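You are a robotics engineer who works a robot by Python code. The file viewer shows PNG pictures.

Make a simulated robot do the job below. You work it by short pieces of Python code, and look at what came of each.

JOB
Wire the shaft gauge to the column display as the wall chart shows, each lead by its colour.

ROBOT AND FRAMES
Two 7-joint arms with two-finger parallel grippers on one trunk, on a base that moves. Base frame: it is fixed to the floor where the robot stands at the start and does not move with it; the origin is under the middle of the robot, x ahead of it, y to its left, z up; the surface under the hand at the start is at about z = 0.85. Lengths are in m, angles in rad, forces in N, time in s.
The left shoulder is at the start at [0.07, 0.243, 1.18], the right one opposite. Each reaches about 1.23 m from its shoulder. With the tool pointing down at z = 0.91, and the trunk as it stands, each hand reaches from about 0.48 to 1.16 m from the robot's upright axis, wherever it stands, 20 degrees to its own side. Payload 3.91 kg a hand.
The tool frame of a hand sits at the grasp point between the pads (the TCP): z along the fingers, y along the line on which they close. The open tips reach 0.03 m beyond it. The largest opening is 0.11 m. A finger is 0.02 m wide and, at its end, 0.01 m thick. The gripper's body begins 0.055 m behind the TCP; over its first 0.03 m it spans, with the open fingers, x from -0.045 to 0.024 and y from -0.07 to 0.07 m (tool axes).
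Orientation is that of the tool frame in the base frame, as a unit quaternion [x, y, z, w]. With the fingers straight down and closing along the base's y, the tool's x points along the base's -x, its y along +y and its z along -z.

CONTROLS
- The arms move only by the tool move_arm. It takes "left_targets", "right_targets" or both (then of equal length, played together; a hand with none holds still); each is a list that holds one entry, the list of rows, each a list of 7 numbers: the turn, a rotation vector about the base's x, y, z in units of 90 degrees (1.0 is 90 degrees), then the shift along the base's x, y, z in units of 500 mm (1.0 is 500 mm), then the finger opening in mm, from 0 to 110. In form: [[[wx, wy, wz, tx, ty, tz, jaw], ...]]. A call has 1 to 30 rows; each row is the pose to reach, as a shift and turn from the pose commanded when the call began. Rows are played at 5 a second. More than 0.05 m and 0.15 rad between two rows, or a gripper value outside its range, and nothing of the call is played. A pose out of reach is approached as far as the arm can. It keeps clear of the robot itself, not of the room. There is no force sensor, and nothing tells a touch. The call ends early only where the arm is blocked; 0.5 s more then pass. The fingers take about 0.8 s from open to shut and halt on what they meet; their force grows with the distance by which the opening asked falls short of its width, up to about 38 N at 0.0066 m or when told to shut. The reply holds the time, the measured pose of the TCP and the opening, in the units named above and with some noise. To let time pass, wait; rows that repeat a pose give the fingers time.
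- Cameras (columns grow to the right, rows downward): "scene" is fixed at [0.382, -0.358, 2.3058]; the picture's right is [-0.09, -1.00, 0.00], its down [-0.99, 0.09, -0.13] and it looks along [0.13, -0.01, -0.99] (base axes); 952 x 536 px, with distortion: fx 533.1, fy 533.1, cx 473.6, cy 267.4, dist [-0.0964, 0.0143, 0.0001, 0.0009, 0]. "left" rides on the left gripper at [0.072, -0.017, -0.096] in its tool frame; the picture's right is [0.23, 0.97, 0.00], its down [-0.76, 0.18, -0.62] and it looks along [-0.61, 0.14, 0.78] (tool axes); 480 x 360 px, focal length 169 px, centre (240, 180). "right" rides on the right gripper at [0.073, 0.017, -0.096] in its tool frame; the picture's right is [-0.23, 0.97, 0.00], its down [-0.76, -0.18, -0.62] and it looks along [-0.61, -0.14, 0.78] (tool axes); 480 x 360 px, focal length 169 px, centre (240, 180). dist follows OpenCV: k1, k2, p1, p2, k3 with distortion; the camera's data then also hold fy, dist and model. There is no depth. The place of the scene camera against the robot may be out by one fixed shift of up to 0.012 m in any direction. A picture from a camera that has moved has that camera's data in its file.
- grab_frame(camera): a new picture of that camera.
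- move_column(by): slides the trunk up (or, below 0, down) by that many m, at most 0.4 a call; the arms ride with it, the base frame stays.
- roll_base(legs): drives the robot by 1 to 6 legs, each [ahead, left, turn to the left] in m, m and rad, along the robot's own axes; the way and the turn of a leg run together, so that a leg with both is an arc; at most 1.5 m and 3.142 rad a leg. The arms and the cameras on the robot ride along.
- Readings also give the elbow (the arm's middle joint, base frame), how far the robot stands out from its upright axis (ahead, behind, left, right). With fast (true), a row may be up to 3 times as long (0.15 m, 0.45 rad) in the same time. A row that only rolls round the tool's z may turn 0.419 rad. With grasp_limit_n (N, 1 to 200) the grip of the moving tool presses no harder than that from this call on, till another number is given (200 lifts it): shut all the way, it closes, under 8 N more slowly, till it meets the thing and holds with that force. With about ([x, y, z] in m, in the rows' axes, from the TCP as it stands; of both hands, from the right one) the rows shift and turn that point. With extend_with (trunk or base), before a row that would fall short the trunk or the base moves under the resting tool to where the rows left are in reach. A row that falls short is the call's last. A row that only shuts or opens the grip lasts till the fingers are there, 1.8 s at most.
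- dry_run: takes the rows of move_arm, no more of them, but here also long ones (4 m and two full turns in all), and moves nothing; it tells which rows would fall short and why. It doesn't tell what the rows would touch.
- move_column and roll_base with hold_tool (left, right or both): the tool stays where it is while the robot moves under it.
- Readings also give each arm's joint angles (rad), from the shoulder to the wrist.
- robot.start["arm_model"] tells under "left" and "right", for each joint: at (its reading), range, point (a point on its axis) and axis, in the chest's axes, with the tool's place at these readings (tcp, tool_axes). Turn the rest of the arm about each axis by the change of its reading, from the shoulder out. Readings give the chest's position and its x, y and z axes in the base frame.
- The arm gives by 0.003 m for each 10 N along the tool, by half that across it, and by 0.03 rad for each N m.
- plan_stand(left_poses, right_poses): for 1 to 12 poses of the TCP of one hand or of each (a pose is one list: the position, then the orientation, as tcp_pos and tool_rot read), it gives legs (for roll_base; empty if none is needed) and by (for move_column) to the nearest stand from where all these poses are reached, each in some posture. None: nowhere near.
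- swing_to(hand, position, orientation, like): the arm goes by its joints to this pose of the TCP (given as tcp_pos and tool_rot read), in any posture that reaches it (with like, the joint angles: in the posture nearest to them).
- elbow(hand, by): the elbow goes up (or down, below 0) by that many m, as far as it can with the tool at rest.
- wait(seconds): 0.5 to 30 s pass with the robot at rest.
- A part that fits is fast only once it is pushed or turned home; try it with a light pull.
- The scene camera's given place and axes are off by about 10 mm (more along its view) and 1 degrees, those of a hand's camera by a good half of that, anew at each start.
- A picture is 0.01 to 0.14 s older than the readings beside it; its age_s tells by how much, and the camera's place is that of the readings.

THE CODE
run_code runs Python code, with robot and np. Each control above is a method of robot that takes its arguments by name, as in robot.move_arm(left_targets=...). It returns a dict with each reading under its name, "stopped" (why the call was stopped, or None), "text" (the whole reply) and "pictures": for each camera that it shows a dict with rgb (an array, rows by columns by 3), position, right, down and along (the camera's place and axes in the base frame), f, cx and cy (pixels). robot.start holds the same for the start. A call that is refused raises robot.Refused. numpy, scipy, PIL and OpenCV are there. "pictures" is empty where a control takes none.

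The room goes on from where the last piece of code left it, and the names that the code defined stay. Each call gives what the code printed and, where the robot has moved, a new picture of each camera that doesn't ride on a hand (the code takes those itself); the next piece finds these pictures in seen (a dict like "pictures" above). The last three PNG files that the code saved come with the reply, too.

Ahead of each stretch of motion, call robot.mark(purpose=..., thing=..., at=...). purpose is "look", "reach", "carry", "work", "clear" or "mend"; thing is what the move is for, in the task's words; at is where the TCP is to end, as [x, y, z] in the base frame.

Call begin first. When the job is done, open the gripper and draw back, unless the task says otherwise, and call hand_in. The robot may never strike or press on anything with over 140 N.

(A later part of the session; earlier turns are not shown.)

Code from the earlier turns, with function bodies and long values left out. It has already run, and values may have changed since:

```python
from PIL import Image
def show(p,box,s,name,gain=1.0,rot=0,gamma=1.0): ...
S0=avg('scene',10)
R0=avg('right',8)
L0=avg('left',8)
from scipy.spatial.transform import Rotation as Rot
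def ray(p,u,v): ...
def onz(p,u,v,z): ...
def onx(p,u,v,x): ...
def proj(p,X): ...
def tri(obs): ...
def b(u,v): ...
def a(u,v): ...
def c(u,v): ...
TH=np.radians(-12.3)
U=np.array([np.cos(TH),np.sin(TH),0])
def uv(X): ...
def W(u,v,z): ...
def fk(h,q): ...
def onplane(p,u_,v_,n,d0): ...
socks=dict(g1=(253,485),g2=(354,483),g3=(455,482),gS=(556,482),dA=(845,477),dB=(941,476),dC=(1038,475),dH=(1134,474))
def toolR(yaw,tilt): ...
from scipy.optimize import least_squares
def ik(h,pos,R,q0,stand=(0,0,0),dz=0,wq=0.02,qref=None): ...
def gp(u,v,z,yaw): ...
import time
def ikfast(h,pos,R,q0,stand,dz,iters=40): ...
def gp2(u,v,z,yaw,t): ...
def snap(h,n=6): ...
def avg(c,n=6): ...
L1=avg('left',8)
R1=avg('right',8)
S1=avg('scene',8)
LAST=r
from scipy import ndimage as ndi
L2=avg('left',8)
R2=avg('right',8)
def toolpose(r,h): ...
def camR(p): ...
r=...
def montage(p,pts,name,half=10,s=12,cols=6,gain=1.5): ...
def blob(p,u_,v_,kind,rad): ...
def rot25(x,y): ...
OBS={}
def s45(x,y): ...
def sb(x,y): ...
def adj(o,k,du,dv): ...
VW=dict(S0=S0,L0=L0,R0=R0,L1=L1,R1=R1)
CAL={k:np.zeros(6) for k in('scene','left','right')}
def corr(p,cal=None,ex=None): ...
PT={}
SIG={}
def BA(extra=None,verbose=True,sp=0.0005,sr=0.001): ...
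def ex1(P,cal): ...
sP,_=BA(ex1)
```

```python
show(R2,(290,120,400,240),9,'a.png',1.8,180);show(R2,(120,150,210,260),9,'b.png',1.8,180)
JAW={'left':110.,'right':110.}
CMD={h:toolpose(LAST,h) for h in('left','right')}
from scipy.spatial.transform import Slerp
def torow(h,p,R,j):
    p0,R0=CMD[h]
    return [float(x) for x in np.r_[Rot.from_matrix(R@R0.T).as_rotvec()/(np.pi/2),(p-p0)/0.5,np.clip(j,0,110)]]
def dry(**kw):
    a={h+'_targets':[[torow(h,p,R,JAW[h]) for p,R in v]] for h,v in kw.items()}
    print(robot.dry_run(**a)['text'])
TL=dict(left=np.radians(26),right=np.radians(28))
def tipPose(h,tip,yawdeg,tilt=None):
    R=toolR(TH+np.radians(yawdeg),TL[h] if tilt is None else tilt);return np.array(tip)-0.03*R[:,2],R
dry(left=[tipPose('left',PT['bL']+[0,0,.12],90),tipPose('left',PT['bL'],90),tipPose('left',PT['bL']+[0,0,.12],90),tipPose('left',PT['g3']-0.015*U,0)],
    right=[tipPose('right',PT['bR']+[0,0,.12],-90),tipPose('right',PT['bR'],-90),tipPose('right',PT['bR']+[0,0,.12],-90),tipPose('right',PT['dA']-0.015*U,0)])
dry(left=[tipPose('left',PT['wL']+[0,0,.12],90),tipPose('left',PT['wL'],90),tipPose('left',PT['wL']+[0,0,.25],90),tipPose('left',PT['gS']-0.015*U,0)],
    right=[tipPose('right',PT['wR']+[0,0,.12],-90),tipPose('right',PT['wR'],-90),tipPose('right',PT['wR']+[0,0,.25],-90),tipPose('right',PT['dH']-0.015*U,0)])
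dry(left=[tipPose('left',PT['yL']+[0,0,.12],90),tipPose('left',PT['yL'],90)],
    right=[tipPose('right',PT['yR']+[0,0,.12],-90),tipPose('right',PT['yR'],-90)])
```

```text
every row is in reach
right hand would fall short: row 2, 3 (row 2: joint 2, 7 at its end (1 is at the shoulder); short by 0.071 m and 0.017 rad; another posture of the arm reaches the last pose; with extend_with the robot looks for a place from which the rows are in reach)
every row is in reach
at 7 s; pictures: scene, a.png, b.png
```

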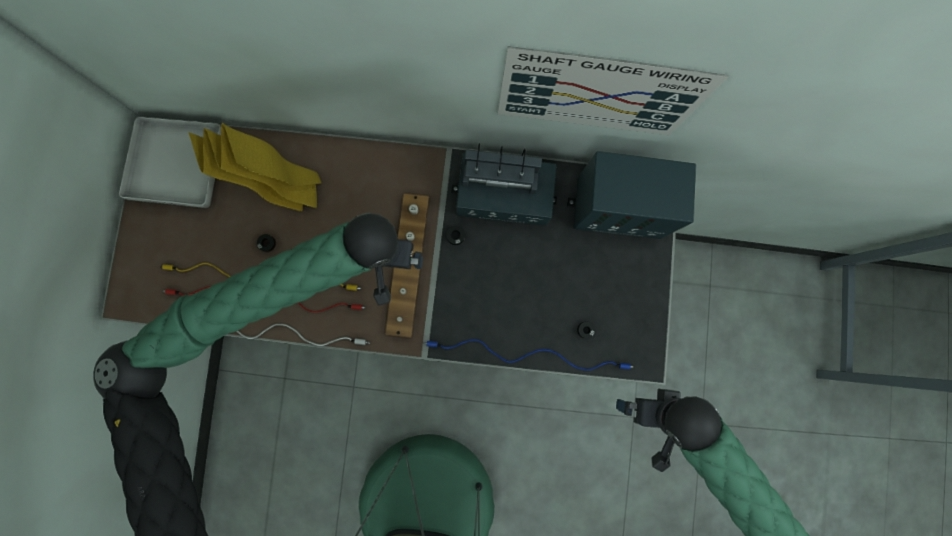

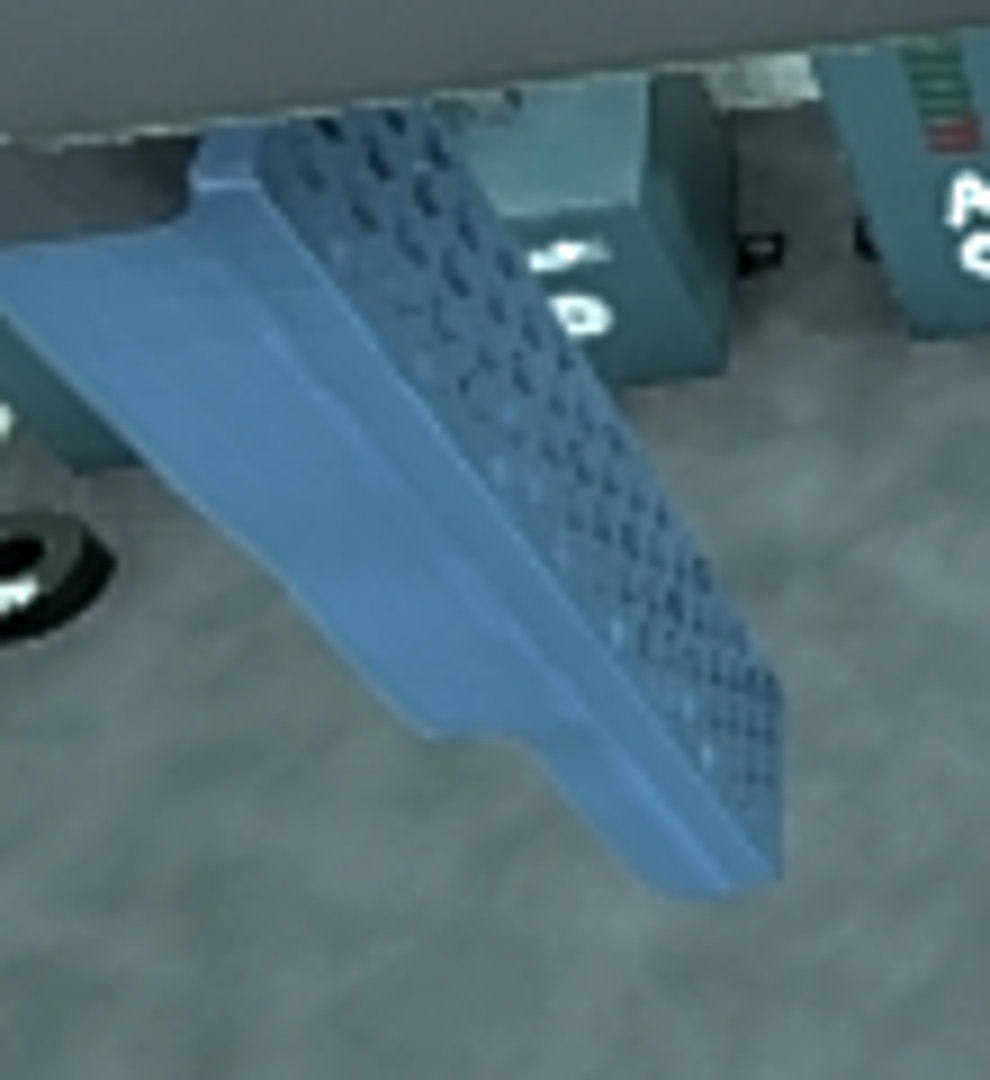

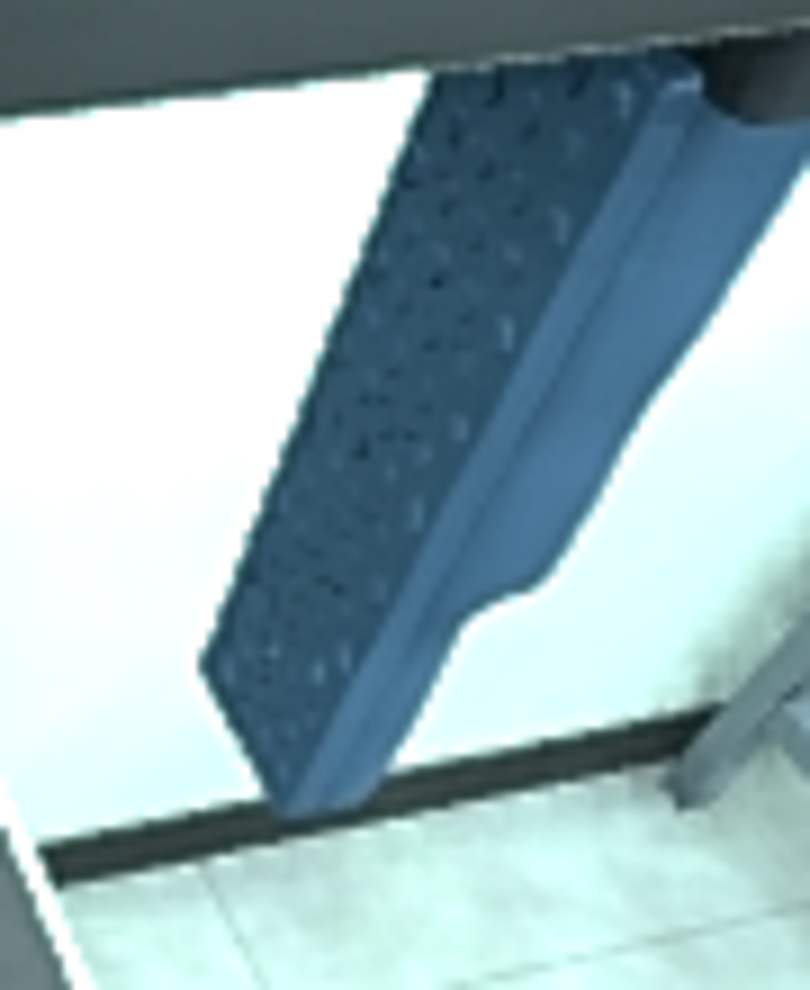

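```python
t,R=toolpose(LAST,'right');q=corr(R2)
def tp(px,y): 
    X=onplane(q,*px,R[:,1],t@R[:,1]+y);return R.T@(X-t)
for xy in[(785,692),(780,880),(255,178)]: print(tp((400-xy[0]/9-.5,240-xy[1]/9-.5),0.055))
for xy in[(198,664),(280,818),(662,88)]: print(tp((210-xy[0]/9-.5,260-xy[1]/9-.5),-0.055))
def path(h,kps,n=None,ds=0.042,dr=0.12):
    # kps: list of (p,R,jaw); smooth curve through them with soft start and stop
    from scipy.interpolate import PchipInterpolator
    ps=[CMD[h][0]]+[k[0] for k in kps];Rs=[CMD[h][1]]+[k[1] for k in kps];js=[JAW[h]]+[k[2] for k in kps]
    L=[max(np.linalg.norm(ps[i+1]-ps[i])/ds,Rot.from_matrix(Rs[i+1]@Rs[i].T).magnitude()/dr,1e-3) for i in range(len(kps))]
    s=np.r_[0,np.cumsum(L)]
    fp=PchipInterpolator(s,np.array(ps));fr=Slerp(s,Rot.from_matrix(Rs))
    return s[-1],lambda x:(fp(x*s[-1]),fr(min(x*s[-1],s[-1])).as_matrix(),float(np.interp(x*s[-1],s,js)))
LOG=[]
def go(n=None,ds=0.042,dr=0.12,test=False,ease=True,**kw):
    global LAST
    opt={k:kw.pop(k) for k in list(kw) if k not in('left','right')}
    P={h:path(h,k,ds=ds,dr=dr) for h,k in kw.items()}
    N=n or max(1,int(np.ceil(max(v[0] for v in P.values())*1.1))+(1 if ease else 0))
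    while True:
        w=np.ones(N)
        if ease and N>=4: w[0]=0.6;w[-1]=0.45;w[-2]=0.8
        xs=np.cumsum(w)/w.sum();rows={h:[v[1](x) for x in xs] for h,v in P.items()}
        ok=True
        for h,rs in rows.items():
            seq=[CMD[h]+(0,)]+rs
            for a_,b_ in zip(seq,seq[1:]):
                if np.linalg.norm(a_[0]-b_[0])>0.049 or Rot.from_matrix(a_[1]@b_[1].T).magnitude()>0.147: ok=False
        if ok: break
        N+=1
    if test:
        idx=np.unique(np.round(np.linspace(0,N-1,min(N,30))).astype(int))
        print(N,robot.dry_run(**{h+'_targets':[[torow(h,*rs[i]) for i in idx]] for h,rs in rows.items()})['text']);return rows
    for i in range(0,N,30):
        r=robot.move_arm(**{h+'_targets':[[torow(h,*x) for x in rs[i:i+30]]] for h,rs in rows.items()},**opt);LAST=r;LOG.append(r)
        for h,rs in rows.items():
            x=rs[i:i+30][-1];CMD[h]=(x[0],x[1]);JAW[h]=x[2]
        if r['stopped']: print('STOPPED',r['stopped']);print(r['text']);break
    rep(r);return r
def rep(r):
    for h in('left','right'):
        t,R=toolpose(r,h)
        print(h,'tcp(uvz)',uv(t),'err mm',np.round(uv(t-CMD[h][0])*1000,1),'rot',np.round(Rot.from_matrix(R@CMD[h][1].T).as_rotvec(),3),'jaw',r[h+'_gripper_width'],'q',r[h+'_joint angles'],'elb',np.round(uv(r[h+'_elbow']),2))
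    print('clock',r['clock'],'chest z',r['chest position'][2])
def L3(x): return [float(v) for v in x]
kl=tipPose('left',PT['bL']+[0,0,.10],90)+(45,);kr=tipPose('right',PT['bR']+[0,0,.10],-90)+(45,)
robot.mark(purpose='reach',thing='blue lead',at=L3(kr[0]))
r=go(left=[kl],right=[kr]);print(r['text'])
L3_=avg('left');R3_=avg('right');VW['L3']=L3_;VW['R3']=R3_;RD={'L3':r,'R3':r}
show(L3_,(0,0,480,360),2.5,'l.png',1.4,180);show(R3_,(0,0,480,360),2.5,'r.png',1.4,180)
```

```text
[-0.0069  0.055   0.0208]
[0.0109 0.055  0.0212]
[ 0.011   0.055  -0.0485]
[-0.0138 -0.055   0.0293]
[ 0.0057 -0.055   0.0299]
[ 0.0055 -0.055  -0.045 ]
left tcp(uvz) [ 0.4354 -0.1976  0.9898] err mm [-1.1 -0.1  2.4] rot [0.004 0.004 0.001] jaw 0.0453 q [1.182, 0.38, -1.639, 1.789, 1.11, -1.899, 3.018] elb [0.33 0.21 1.24]
right tcp(uvz) [ 0.4316 -0.6938  0.9918] err mm [-2.1  0.1  4.8] rot [0.005 0.003 0.001] jaw 0.0447 q [1.014, 1.157, -1.436, 1.936, 0.887, -1.66, 2.407] elb [ 0.07 -0.92  1.31]
clock 11.3 chest z 1.4407
clock: 11.3
left_tcp_pos: [0.3833, -0.2858, 0.9898]
left_tool_rot: [-0.611, 0.759, 0.144, 0.175]
left_gripper_width: 0.0453
left_joint angles: [1.182, 0.38, -1.639, 1.789, 1.11, -1.899, 3.018]
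left_elbow: [0.3693, 0.1332, 1.2414]
right_tcp_pos: [0.2739, -0.7698, 0.9918]
right_tool_rot: [0.756, 0.61, -0.188, 0.149]
right_gripper_width: 0.0447
right_joint angles: [1.014, 1.157, -1.436, 1.936, 0.887, -1.66, 2.407]
right_elbow: [-0.13, -0.9147, 1.3133]
left joints allow a turn about the tool's z of: [6.109, 0.0]
right joints allow a turn about the tool's z of: [0.698, -5.585]
trunk travel left (down, up): [-0.885, 0.055]
robot x, y, heading: [-0.2519, -0.1453, -0.219]
stands out: [0.71, 0.27, 0.477, 0.814]
chest position: [-0.2425, -0.154, 1.4407]
chest axes: [[0.9759, -0.218, -0.009], [0.2181, 0.9759, 0.0032], [0.0081, -0.0051, 1.0]]
at 11 s; pictures: scene, l.png, r.png
```

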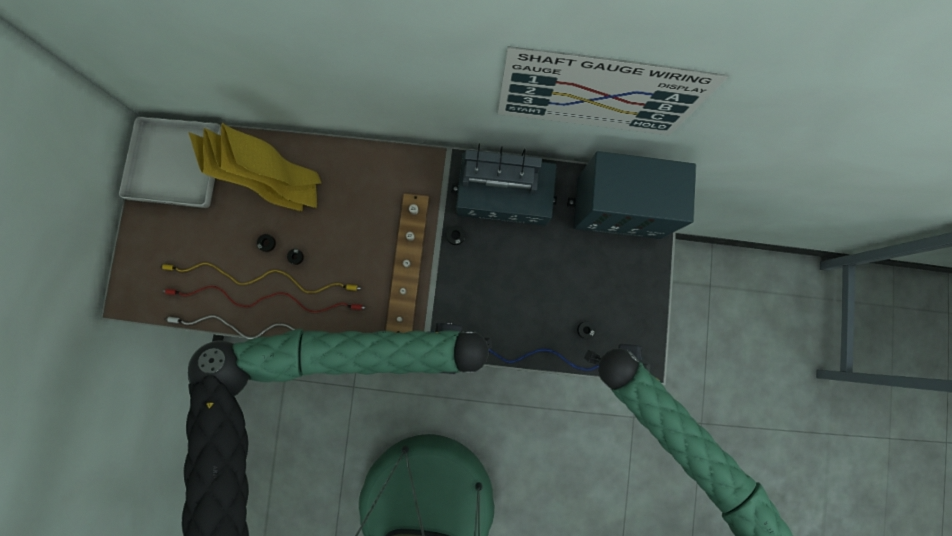

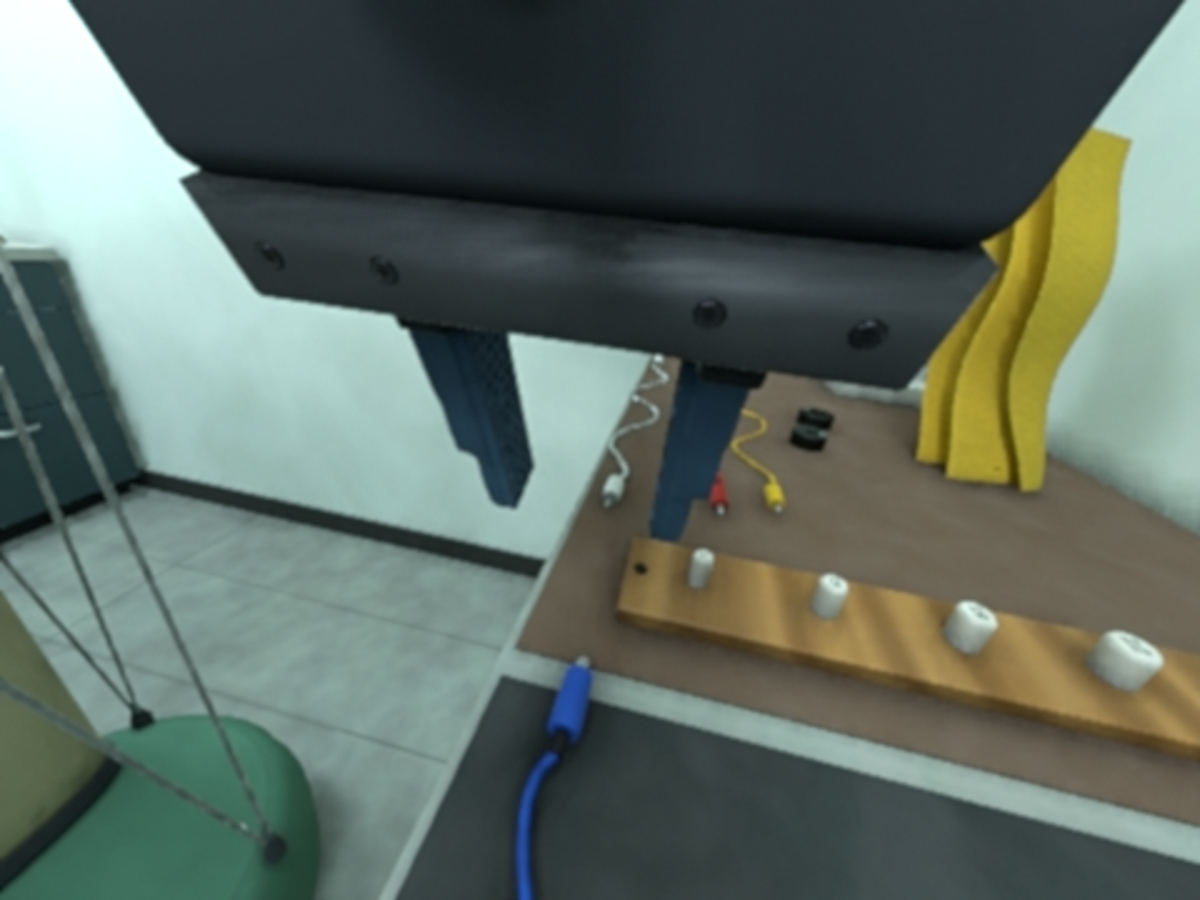

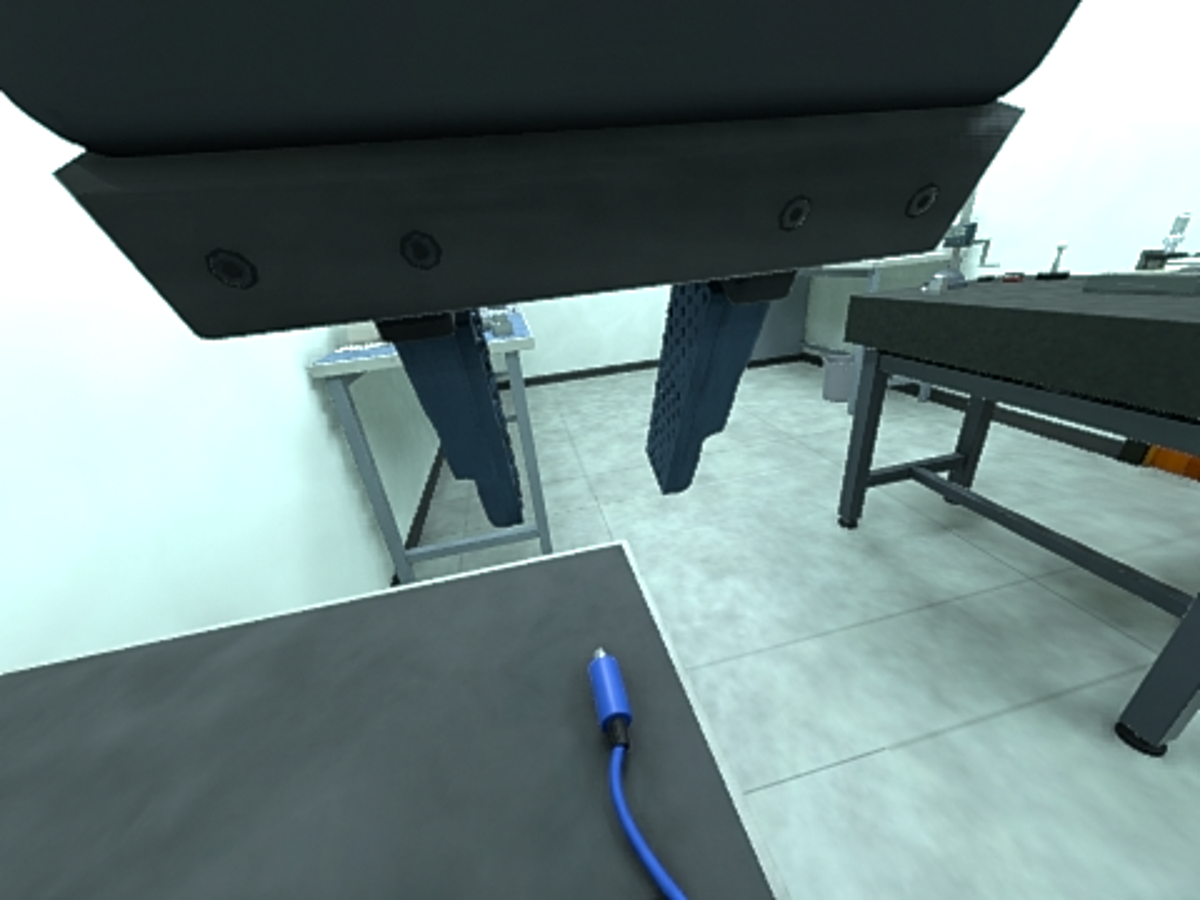

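```python
for i in range(2):
  for h in('left','right'):
    g=robot.grab_frame(camera=h);p=g['pictures'][h];t,R=toolpose(LAST,h);print(h,p['position'],p['along'],p['age_s'],R.T@(p['position']-t),Rot.from_matrix(R.T@camR(p)).as_rotvec())
  time.sleep(0.5)
print(L3_['position'],L3_['sd'],R3_['position'],R3_['sd']);print(g['text'],g['taken']);print(LAST['pictures'].keys())
print('granite leg',uv(onz(corr(R3_),*rot25(848,527),0)),uv(onz(corr(R3_),*rot25(1140,748),0)),'cabinet',uv(onz(corr(L3_),*rot25(135,490),0)),uv(onz(corr(L3_),*rot25(0,555),0)))
L3_=avg('left',10);R3_=avg('right',10);VW['L3']=L3_;VW['R3']=R3_
show(L3_,(225,40,280,110),14,'a.png',1.3,180);show(R3_,(210,45,265,115),14,'b.png',1.3,180)
```

```text
left [ 0.3761 -0.393   1.0419] [ 0.0488  0.9002 -0.4327] 0.034 [ 0.0724 -0.0155 -0.0937] [-0.5674 -0.4511  1.2861]
right [ 0.3129 -0.6647  1.0429] [-0.3315 -0.8512 -0.4068] 0.03 [ 0.0744  0.0156 -0.0969] [-0.48   -0.6047  1.7217]
left [ 0.3761 -0.393   1.0419] [ 0.0488  0.9002 -0.4327] 0.034 [ 0.0724 -0.0155 -0.0937] [-0.5674 -0.4511  1.2861]
right [ 0.3129 -0.6647  1.0429] [-0.3315 -0.8512 -0.4068] 0.03 [ 0.0744  0.0156 -0.0969] [-0.48   -0.6047  1.7217]
[ 0.3761 -0.393   1.0419] (array([0., 0., 0.]), array([0., 0., 0.])) [ 0.3129 -0.6647  1.0429] (array([0., 0., 0.]), array([0., 0., 0.]))
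taken 
dict_keys([])
granite leg [-0.6884 -1.7378  0.    ] [-0.6865 -0.9028  0.    ] cabinet [-1.5404  0.729   0.    ] [-1.4885  0.3398  0.    ]
at 11 s; pictures: a.png, b.png
```

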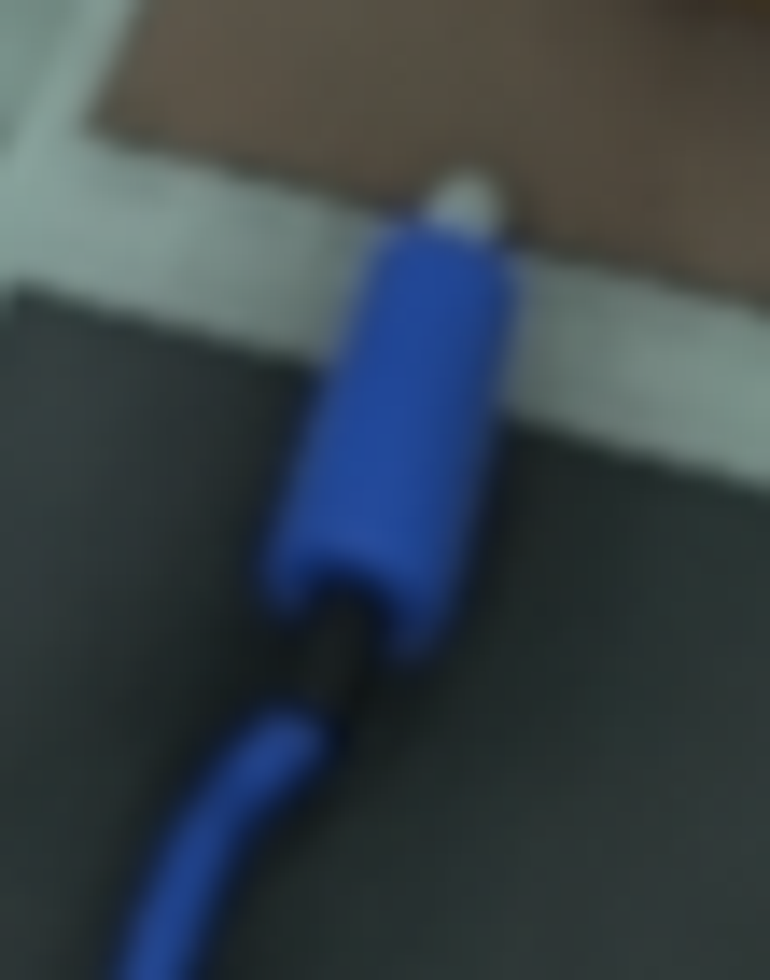

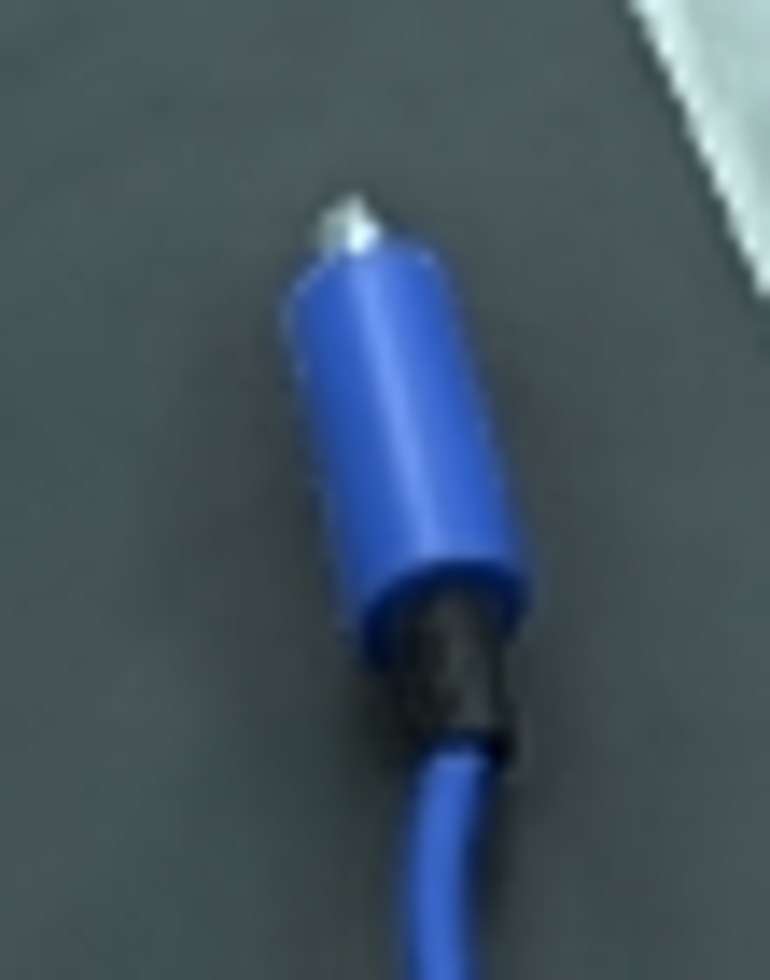

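```python
def grid(p,box,s,name,gain=1.5,gamma=1.0,marks=None,step=5,rot=True):
    from PIL import ImageDraw
    a=np.clip(255*(np.clip(p['rgb']*gain/255.,0,1))**gamma,0,255).astype(np.uint8)
    im=Image.fromarray(a).crop(box);w,h=im.size;im=im.resize((w*s,h*s),Image.BICUBIC)
    if rot: im=im.rotate(180)
    d=ImageDraw.Draw(im)
    def xy(u_,v_):
        X,Y=(u_-box[0]+.5)*s,(v_-box[1]+.5)*s
        return (w*s-X,h*s-Y) if rot else (X,Y)
    for u_ in range(box[0],box[2]):
        if u_%step==0: X,_=xy(u_,0);d.line((X,0,X,6),fill=(255,255,0));d.text((X-8,8),str(u_),fill=(255,128,0))
    for v_ in range(box[1],box[3]):
        if v_%step==0: _,Y=xy(0,v_);d.line((0,Y,6,Y),fill=(255,255,0));d.text((8,Y-5),str(v_),fill=(255,128,0))
    for m in (marks or []):
        pts,col=m;pts=np.atleast_2d(pts)
        for u_,v_ in pts:
            X,Y=xy(u_,v_);d.ellipse((X-1.2,Y-1.2,X+1.2,Y+1.2),fill=col)
    if name: im.save(name)
    return im
GF={}
GF['left']={k:rot25(*xy) for k,xy in dict(s1=(270,256),s2=(384,269),s3=(709,313),s4=(868,334),c1=(181,180),c2=(259,293),c3=(904,389),c4=(998,268)).items()}
GF['right']={k:rot25(*xy) for k,xy in dict(s1=(232,269),s2=(421,249),s3=(795,212),s4=(923,200),c1=(55,172),c2=(198,338),c3=(937,249),c4=(1024,108)).items()}
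def avgim(*ps): return dict(rgb=np.mean([p['rgb'] for p in ps],0))
montage(avgim(L1,L2,L0),GF['left'],'a.png',half=13,s=12,cols=4,gain=2.2);montage(avgim(R1,R2,R0),GF['right'],'b.png',half=13,s=12,cols=4,gain=2.2)
ims=[grid(L3_,(195,130,300,200),9,None,2.0),grid(R3_,(195,135,300,205),9,None,2.0)]
M=Image.new('RGB',(945,1260));M.paste(ims[0],(0,0));M.paste(ims[1],(0,630));M.save('c.png')
```

```text
at 11 s; pictures: a.png, b.png, c.png
```

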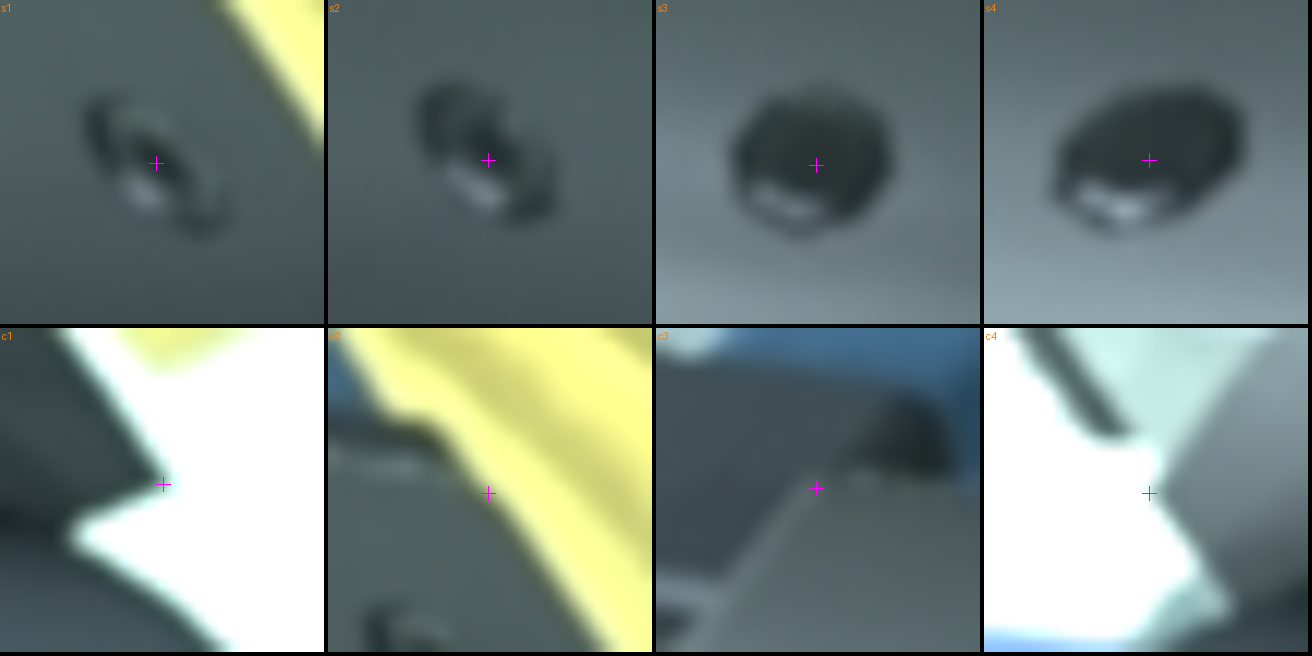

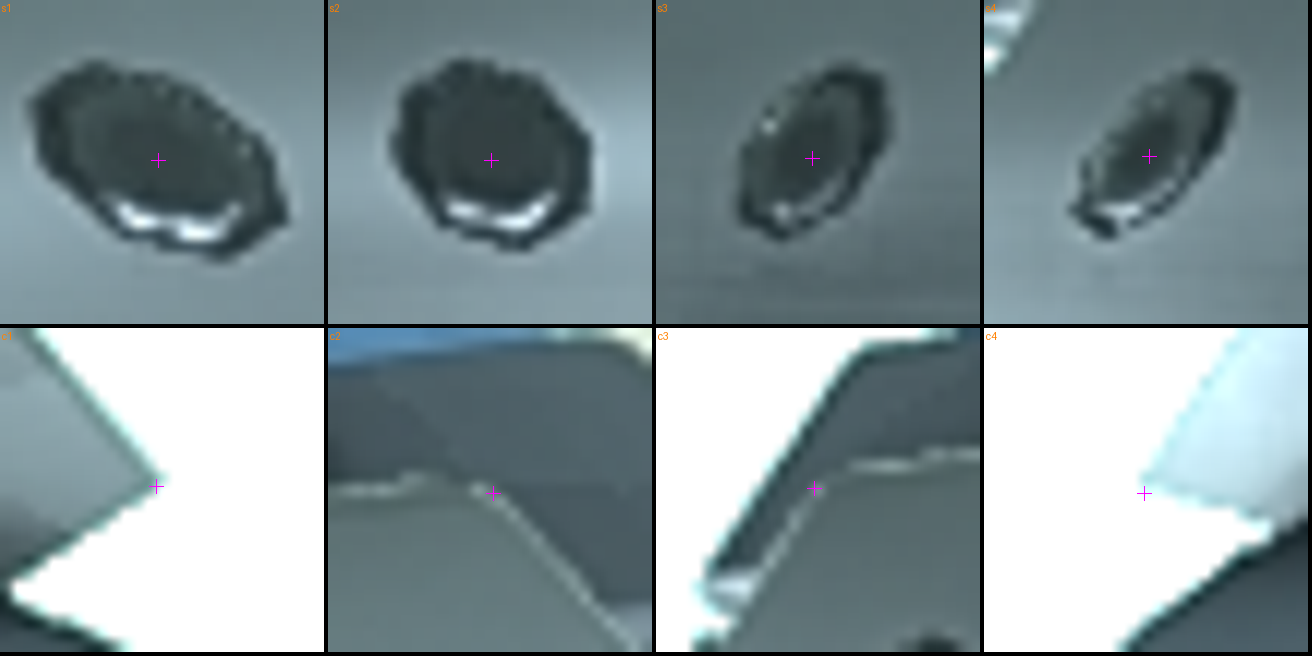

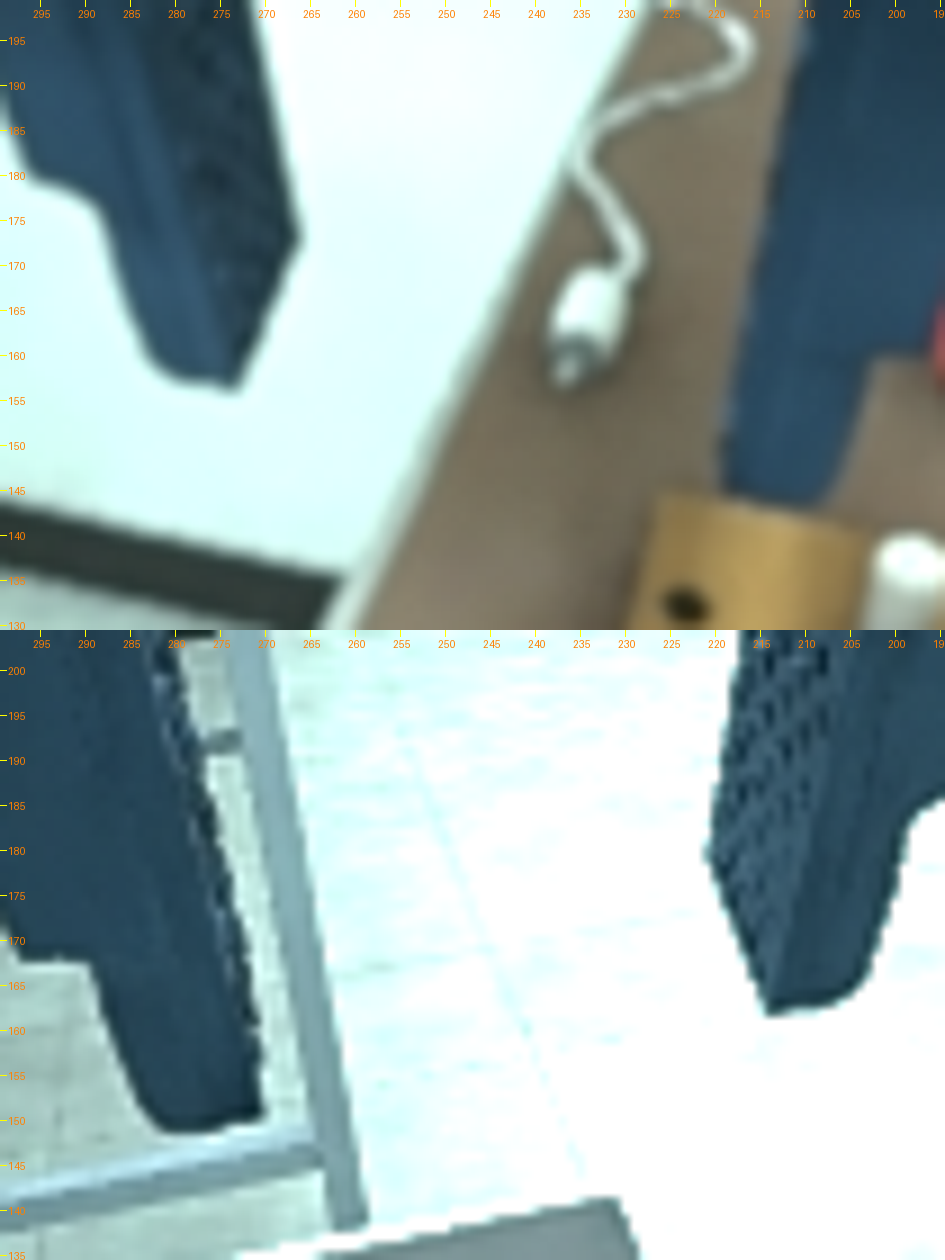

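```python
adj(GF['left'],'s2',-0.2,-0.6);adj(GF['left'],'s3',-0.4,-0.5);adj(GF['left'],'c1',0.8,0);adj(GF['left'],'c2',-3.6,-3.2);adj(GF['left'],'c3',0,-1.2);adj(GF['left'],'c4',0.3,0)
adj(GF['right'],'s2',0,-0.5);adj(GF['right'],'s3',0.1,-0.6);adj(GF['right'],'s4',0.4,-0.3);adj(GF['right'],'c1',0.6,-0.3);adj(GF['right'],'c2',-0.3,-0.4);adj(GF['right'],'c3',0.5,-1.3);adj(GF['right'],'c4',-0.6,-0.8)
PADS=[('left',.0452,1,1,(273.2,155.7)),('left',.0452,1,-1,(265.9,172.9)),('left',.0452,-1,1,(219.6,145.3)),
('right',.0449,1,1,(270.2,150.0)),('right',.0449,-1,1,(214.5,161.5)),('right',.0449,-1,-1,(221.4,179.6)),
('right',.1102,1,-1,(312.3,162.6)),('right',.1102,1,1,(312.8,141.7)),('right',.1102,-1,-1,(187.5,185.7)),('right',.1102,-1,1,(178.4,168.6)),
('left',.1101,1,-1,rot25(454,451)),('left',.1101,1,1,rot25(434,490))]
VW['L2']=L2;VW['R2']=R2;R_col=dict(robot.start)
RD.update(L0=robot.start,R0=robot.start,L2=dict(left_tcp_pos=[0.5646,-0.2281,1.2581],left_tool_rot=[0.109,0.994,0.001,-0.001]),R2=dict(right_tcp_pos=[0.2136,-0.7207,1.2256],right_tool_rot=[0.11,0.994,0.001,-0.001]),
 L1=dict(left_tcp_pos=[0.5683,-0.2278,1.2579],left_tool_rot=[0.11,0.994,0.001,-0.003]),R1=dict(right_tcp_pos=[0.216,-0.7197,1.2274],right_tool_rot=[0.11,0.994,0,-0.002]))
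MNT={}
def mounts(v=True):
    for h in('left','right'):
        T=[];Rs=[]
        for k,r in RD.items():
            if VW[k]['cam']==h: t,R=toolpose(r,h);T.append(R.T@(VW[k]['position']-t));Rs.append(R.T@camR(VW[k]))
        MNT[h]=(np.mean(T,0),Rot.from_matrix(Rs).mean().as_matrix())
        if v: print(h,MNT[h][0],np.std(T,0),len(T),'\n',MNT[h][1].T)
mounts()
def toolcam(h,cal=None):
    t,R=MNT[h];return corr(dict(cam=h,position=t,right=R[:,0],down=R[:,1],along=R[:,2],f=168.9,cx=240.,cy=180.),cal)
def toolof(p):
    t,R=MNT[p['cam']];Rt=camR(p)@R.T;return p['position']-Rt@t,Rt
from scipy.spatial import ConvexHull
def ring(c,ax,r,n=32):
    ax=ax/np.linalg.norm(ax);e1=np.cross(ax,[0.01,0.02,1.]);e1/=np.linalg.norm(e1);e2=np.cross(ax,e1);t=np.linspace(0,2*np.pi,n,endpoint=False)
    return c+r*(np.outer(np.cos(t),e1)+np.outer(np.sin(t),e2))
def sdist(pts,xx,yy):
    e=ConvexHull(pts).equations;return np.max(xx[...,None]*e[:,0]+yy[...,None]*e[:,1]+e[:,2],-1)
PL=dict(r=0.008,L=0.030,rb=0.0045,Lb=0.012,rp=0.003,Lp=0.013)
def plugpts(c,d,P=None):
    P=P or PL;h=P['L']/2
    return dict(body=np.vstack([ring(c+h*d,d,P['r']),ring(c-h*d,d,P['r'])]),boot=np.vstack([ring(c-h*d,d,P['rb']),ring(c-(h+P['Lb'])*d,d,P['rb'])]),pin=np.vstack([ring(c+(h+P['Lp']-0.003)*d,d,P['rp'],12),ring(c+(h+P['Lp'])*d,d,P['rp']*.4,6)]))
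def marks(q,c,d,P=None):
    g=plugpts(c,d,P);return [(proj(q,g['body']),(255,0,255)),(proj(q,g['boot']),(0,255,0)),(proj(q,g['pin']),(255,0,0))]
def score(im,kind):
    R_,G_,B_=im[...,0],im[...,1],im[...,2]
    return {'w':im.min(2),'y':(R_+G_)/2-B_,'r':R_-G_,'b':B_-(R_+G_)/2}[kind]
def dirv(yaw,pitch=0): return np.array([np.cos(TH+yaw)*np.cos(pitch),np.sin(TH+yaw)*np.cos(pitch),np.sin(pitch)])
def fitplug(q,c0,yaw0,kind,free=('u','v','yaw'),P0=None):
    P0=dict(P0 or PL);F=score(q['rgb'],kind);sig=1.0 if q['cam']=='left' else 0.55
    def un(x):
        g=dict(zip(free,x));P=dict(P0);P['r']+=g.get('r',0);P['L']+=g.get('L',0)
        return c0+W(g.get('u',0),g.get('v',0),g.get('z',0)),yaw0+g.get('yaw',0)*30,P
    x=np.zeros(len(free))
    for it,band in enumerate((6,4,3,2.5)):
        c,yw,P=un(x);g=plugpts(c,dirv(yw),P);pp=proj(q,g['body']);lo=np.maximum(np.floor(pp.min(0))-8,0).astype(int);hi=np.minimum(np.ceil(pp.max(0))+8,[480,360]).astype(int)
        yy,xx=np.mgrid[lo[1]:hi[1],lo[0]:hi[0]];s=sdist(pp,xx,yy);sb_=sdist(proj(q,g['boot']),xx,yy);sp_=sdist(proj(q,g['pin']),xx,yy)
        m=(s<band)&(sb_>1.5)&((sp_>1.5)|(kind!='w'));xx,yy=xx[m],yy[m];f=F[yy,xx];s=s[m]
        fg=np.percentile(f[s<0],35 if it else 50);bg=np.median(f[s>1.2]);tgt=np.clip((f-bg)/(fg-bg),0,1)
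        def res(x):
            c,yw,P=un(x);s=sdist(proj(q,plugpts(c,dirv(yw),P)['body']),xx,yy);return 1/(1+np.exp(1.7*s/(sig+0.3*(3-it))))-tgt
        x=least_squares(res,x,x_scale=0.001,diff_step=None).x
    return un(x)
FP={}
for v,k,yw in(('L3','bL',90),('R3','bR',-90)):
    q=corr(VW[v]);c_,y_,P_=fitplug(q,PT[k],np.radians(yw),'b',('u','v','yaw','r','L'));FP[k]=(c_,y_,P_);print(k,uv(c_),np.degrees(y_),P_)
ims=[grid(corr(L3_),(225,45,280,105),14,None,1.3,marks=marks(corr(L3_),FP['bL'][0],dirv(FP['bL'][1]),FP['bL'][2])),grid(corr(R3_),(210,50,265,110),14,None,1.3,marks=marks(corr(R3_),FP['bR'][0],dirv(FP['bR'][1]),FP['bR'][2]))]
def side(ims,name):
    M=Image.new('RGB',(sum(i.width+4 for i in ims),max(i.height for i in ims)));x=0
    for i in ims: M.paste(i,(x,0));x+=i.width+4
    M.save(name)
side(ims,'a.png')
```

```text
left [ 0.0734 -0.0161 -0.0939] [0.0008 0.0005 0.0005] 4 
 [[ 0.2274  0.9738  0.0007]
 [-0.7615  0.1783 -0.6232]
 [-0.607   0.1412  0.7821]]
right [ 0.0736  0.0164 -0.0961] [0.0008 0.0006 0.0006] 4 
 [[-0.2272  0.9739 -0.0008]
 [-0.7612 -0.1781 -0.6236]
 [-0.6074 -0.141   0.7818]]
bL [ 0.433  -0.185   0.8604] 89.7397472208644 {'r': np.float64(0.006970290891073663), 'L': np.float64(0.026668679608674625), 'rb': 0.0045, 'Lb': 0.012, 'rp': 0.003, 'Lp': 0.013}
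bR [ 0.4327 -0.7114  0.8605] -90.31794564717165 {'r': np.float64(0.006817613909426087), 'L': np.float64(0.02521956522717349), 'rb': 0.0045, 'Lb': 0.012, 'rp': 0.003, 'Lp': 0.013}
at 11 s; pictures: a.png
```

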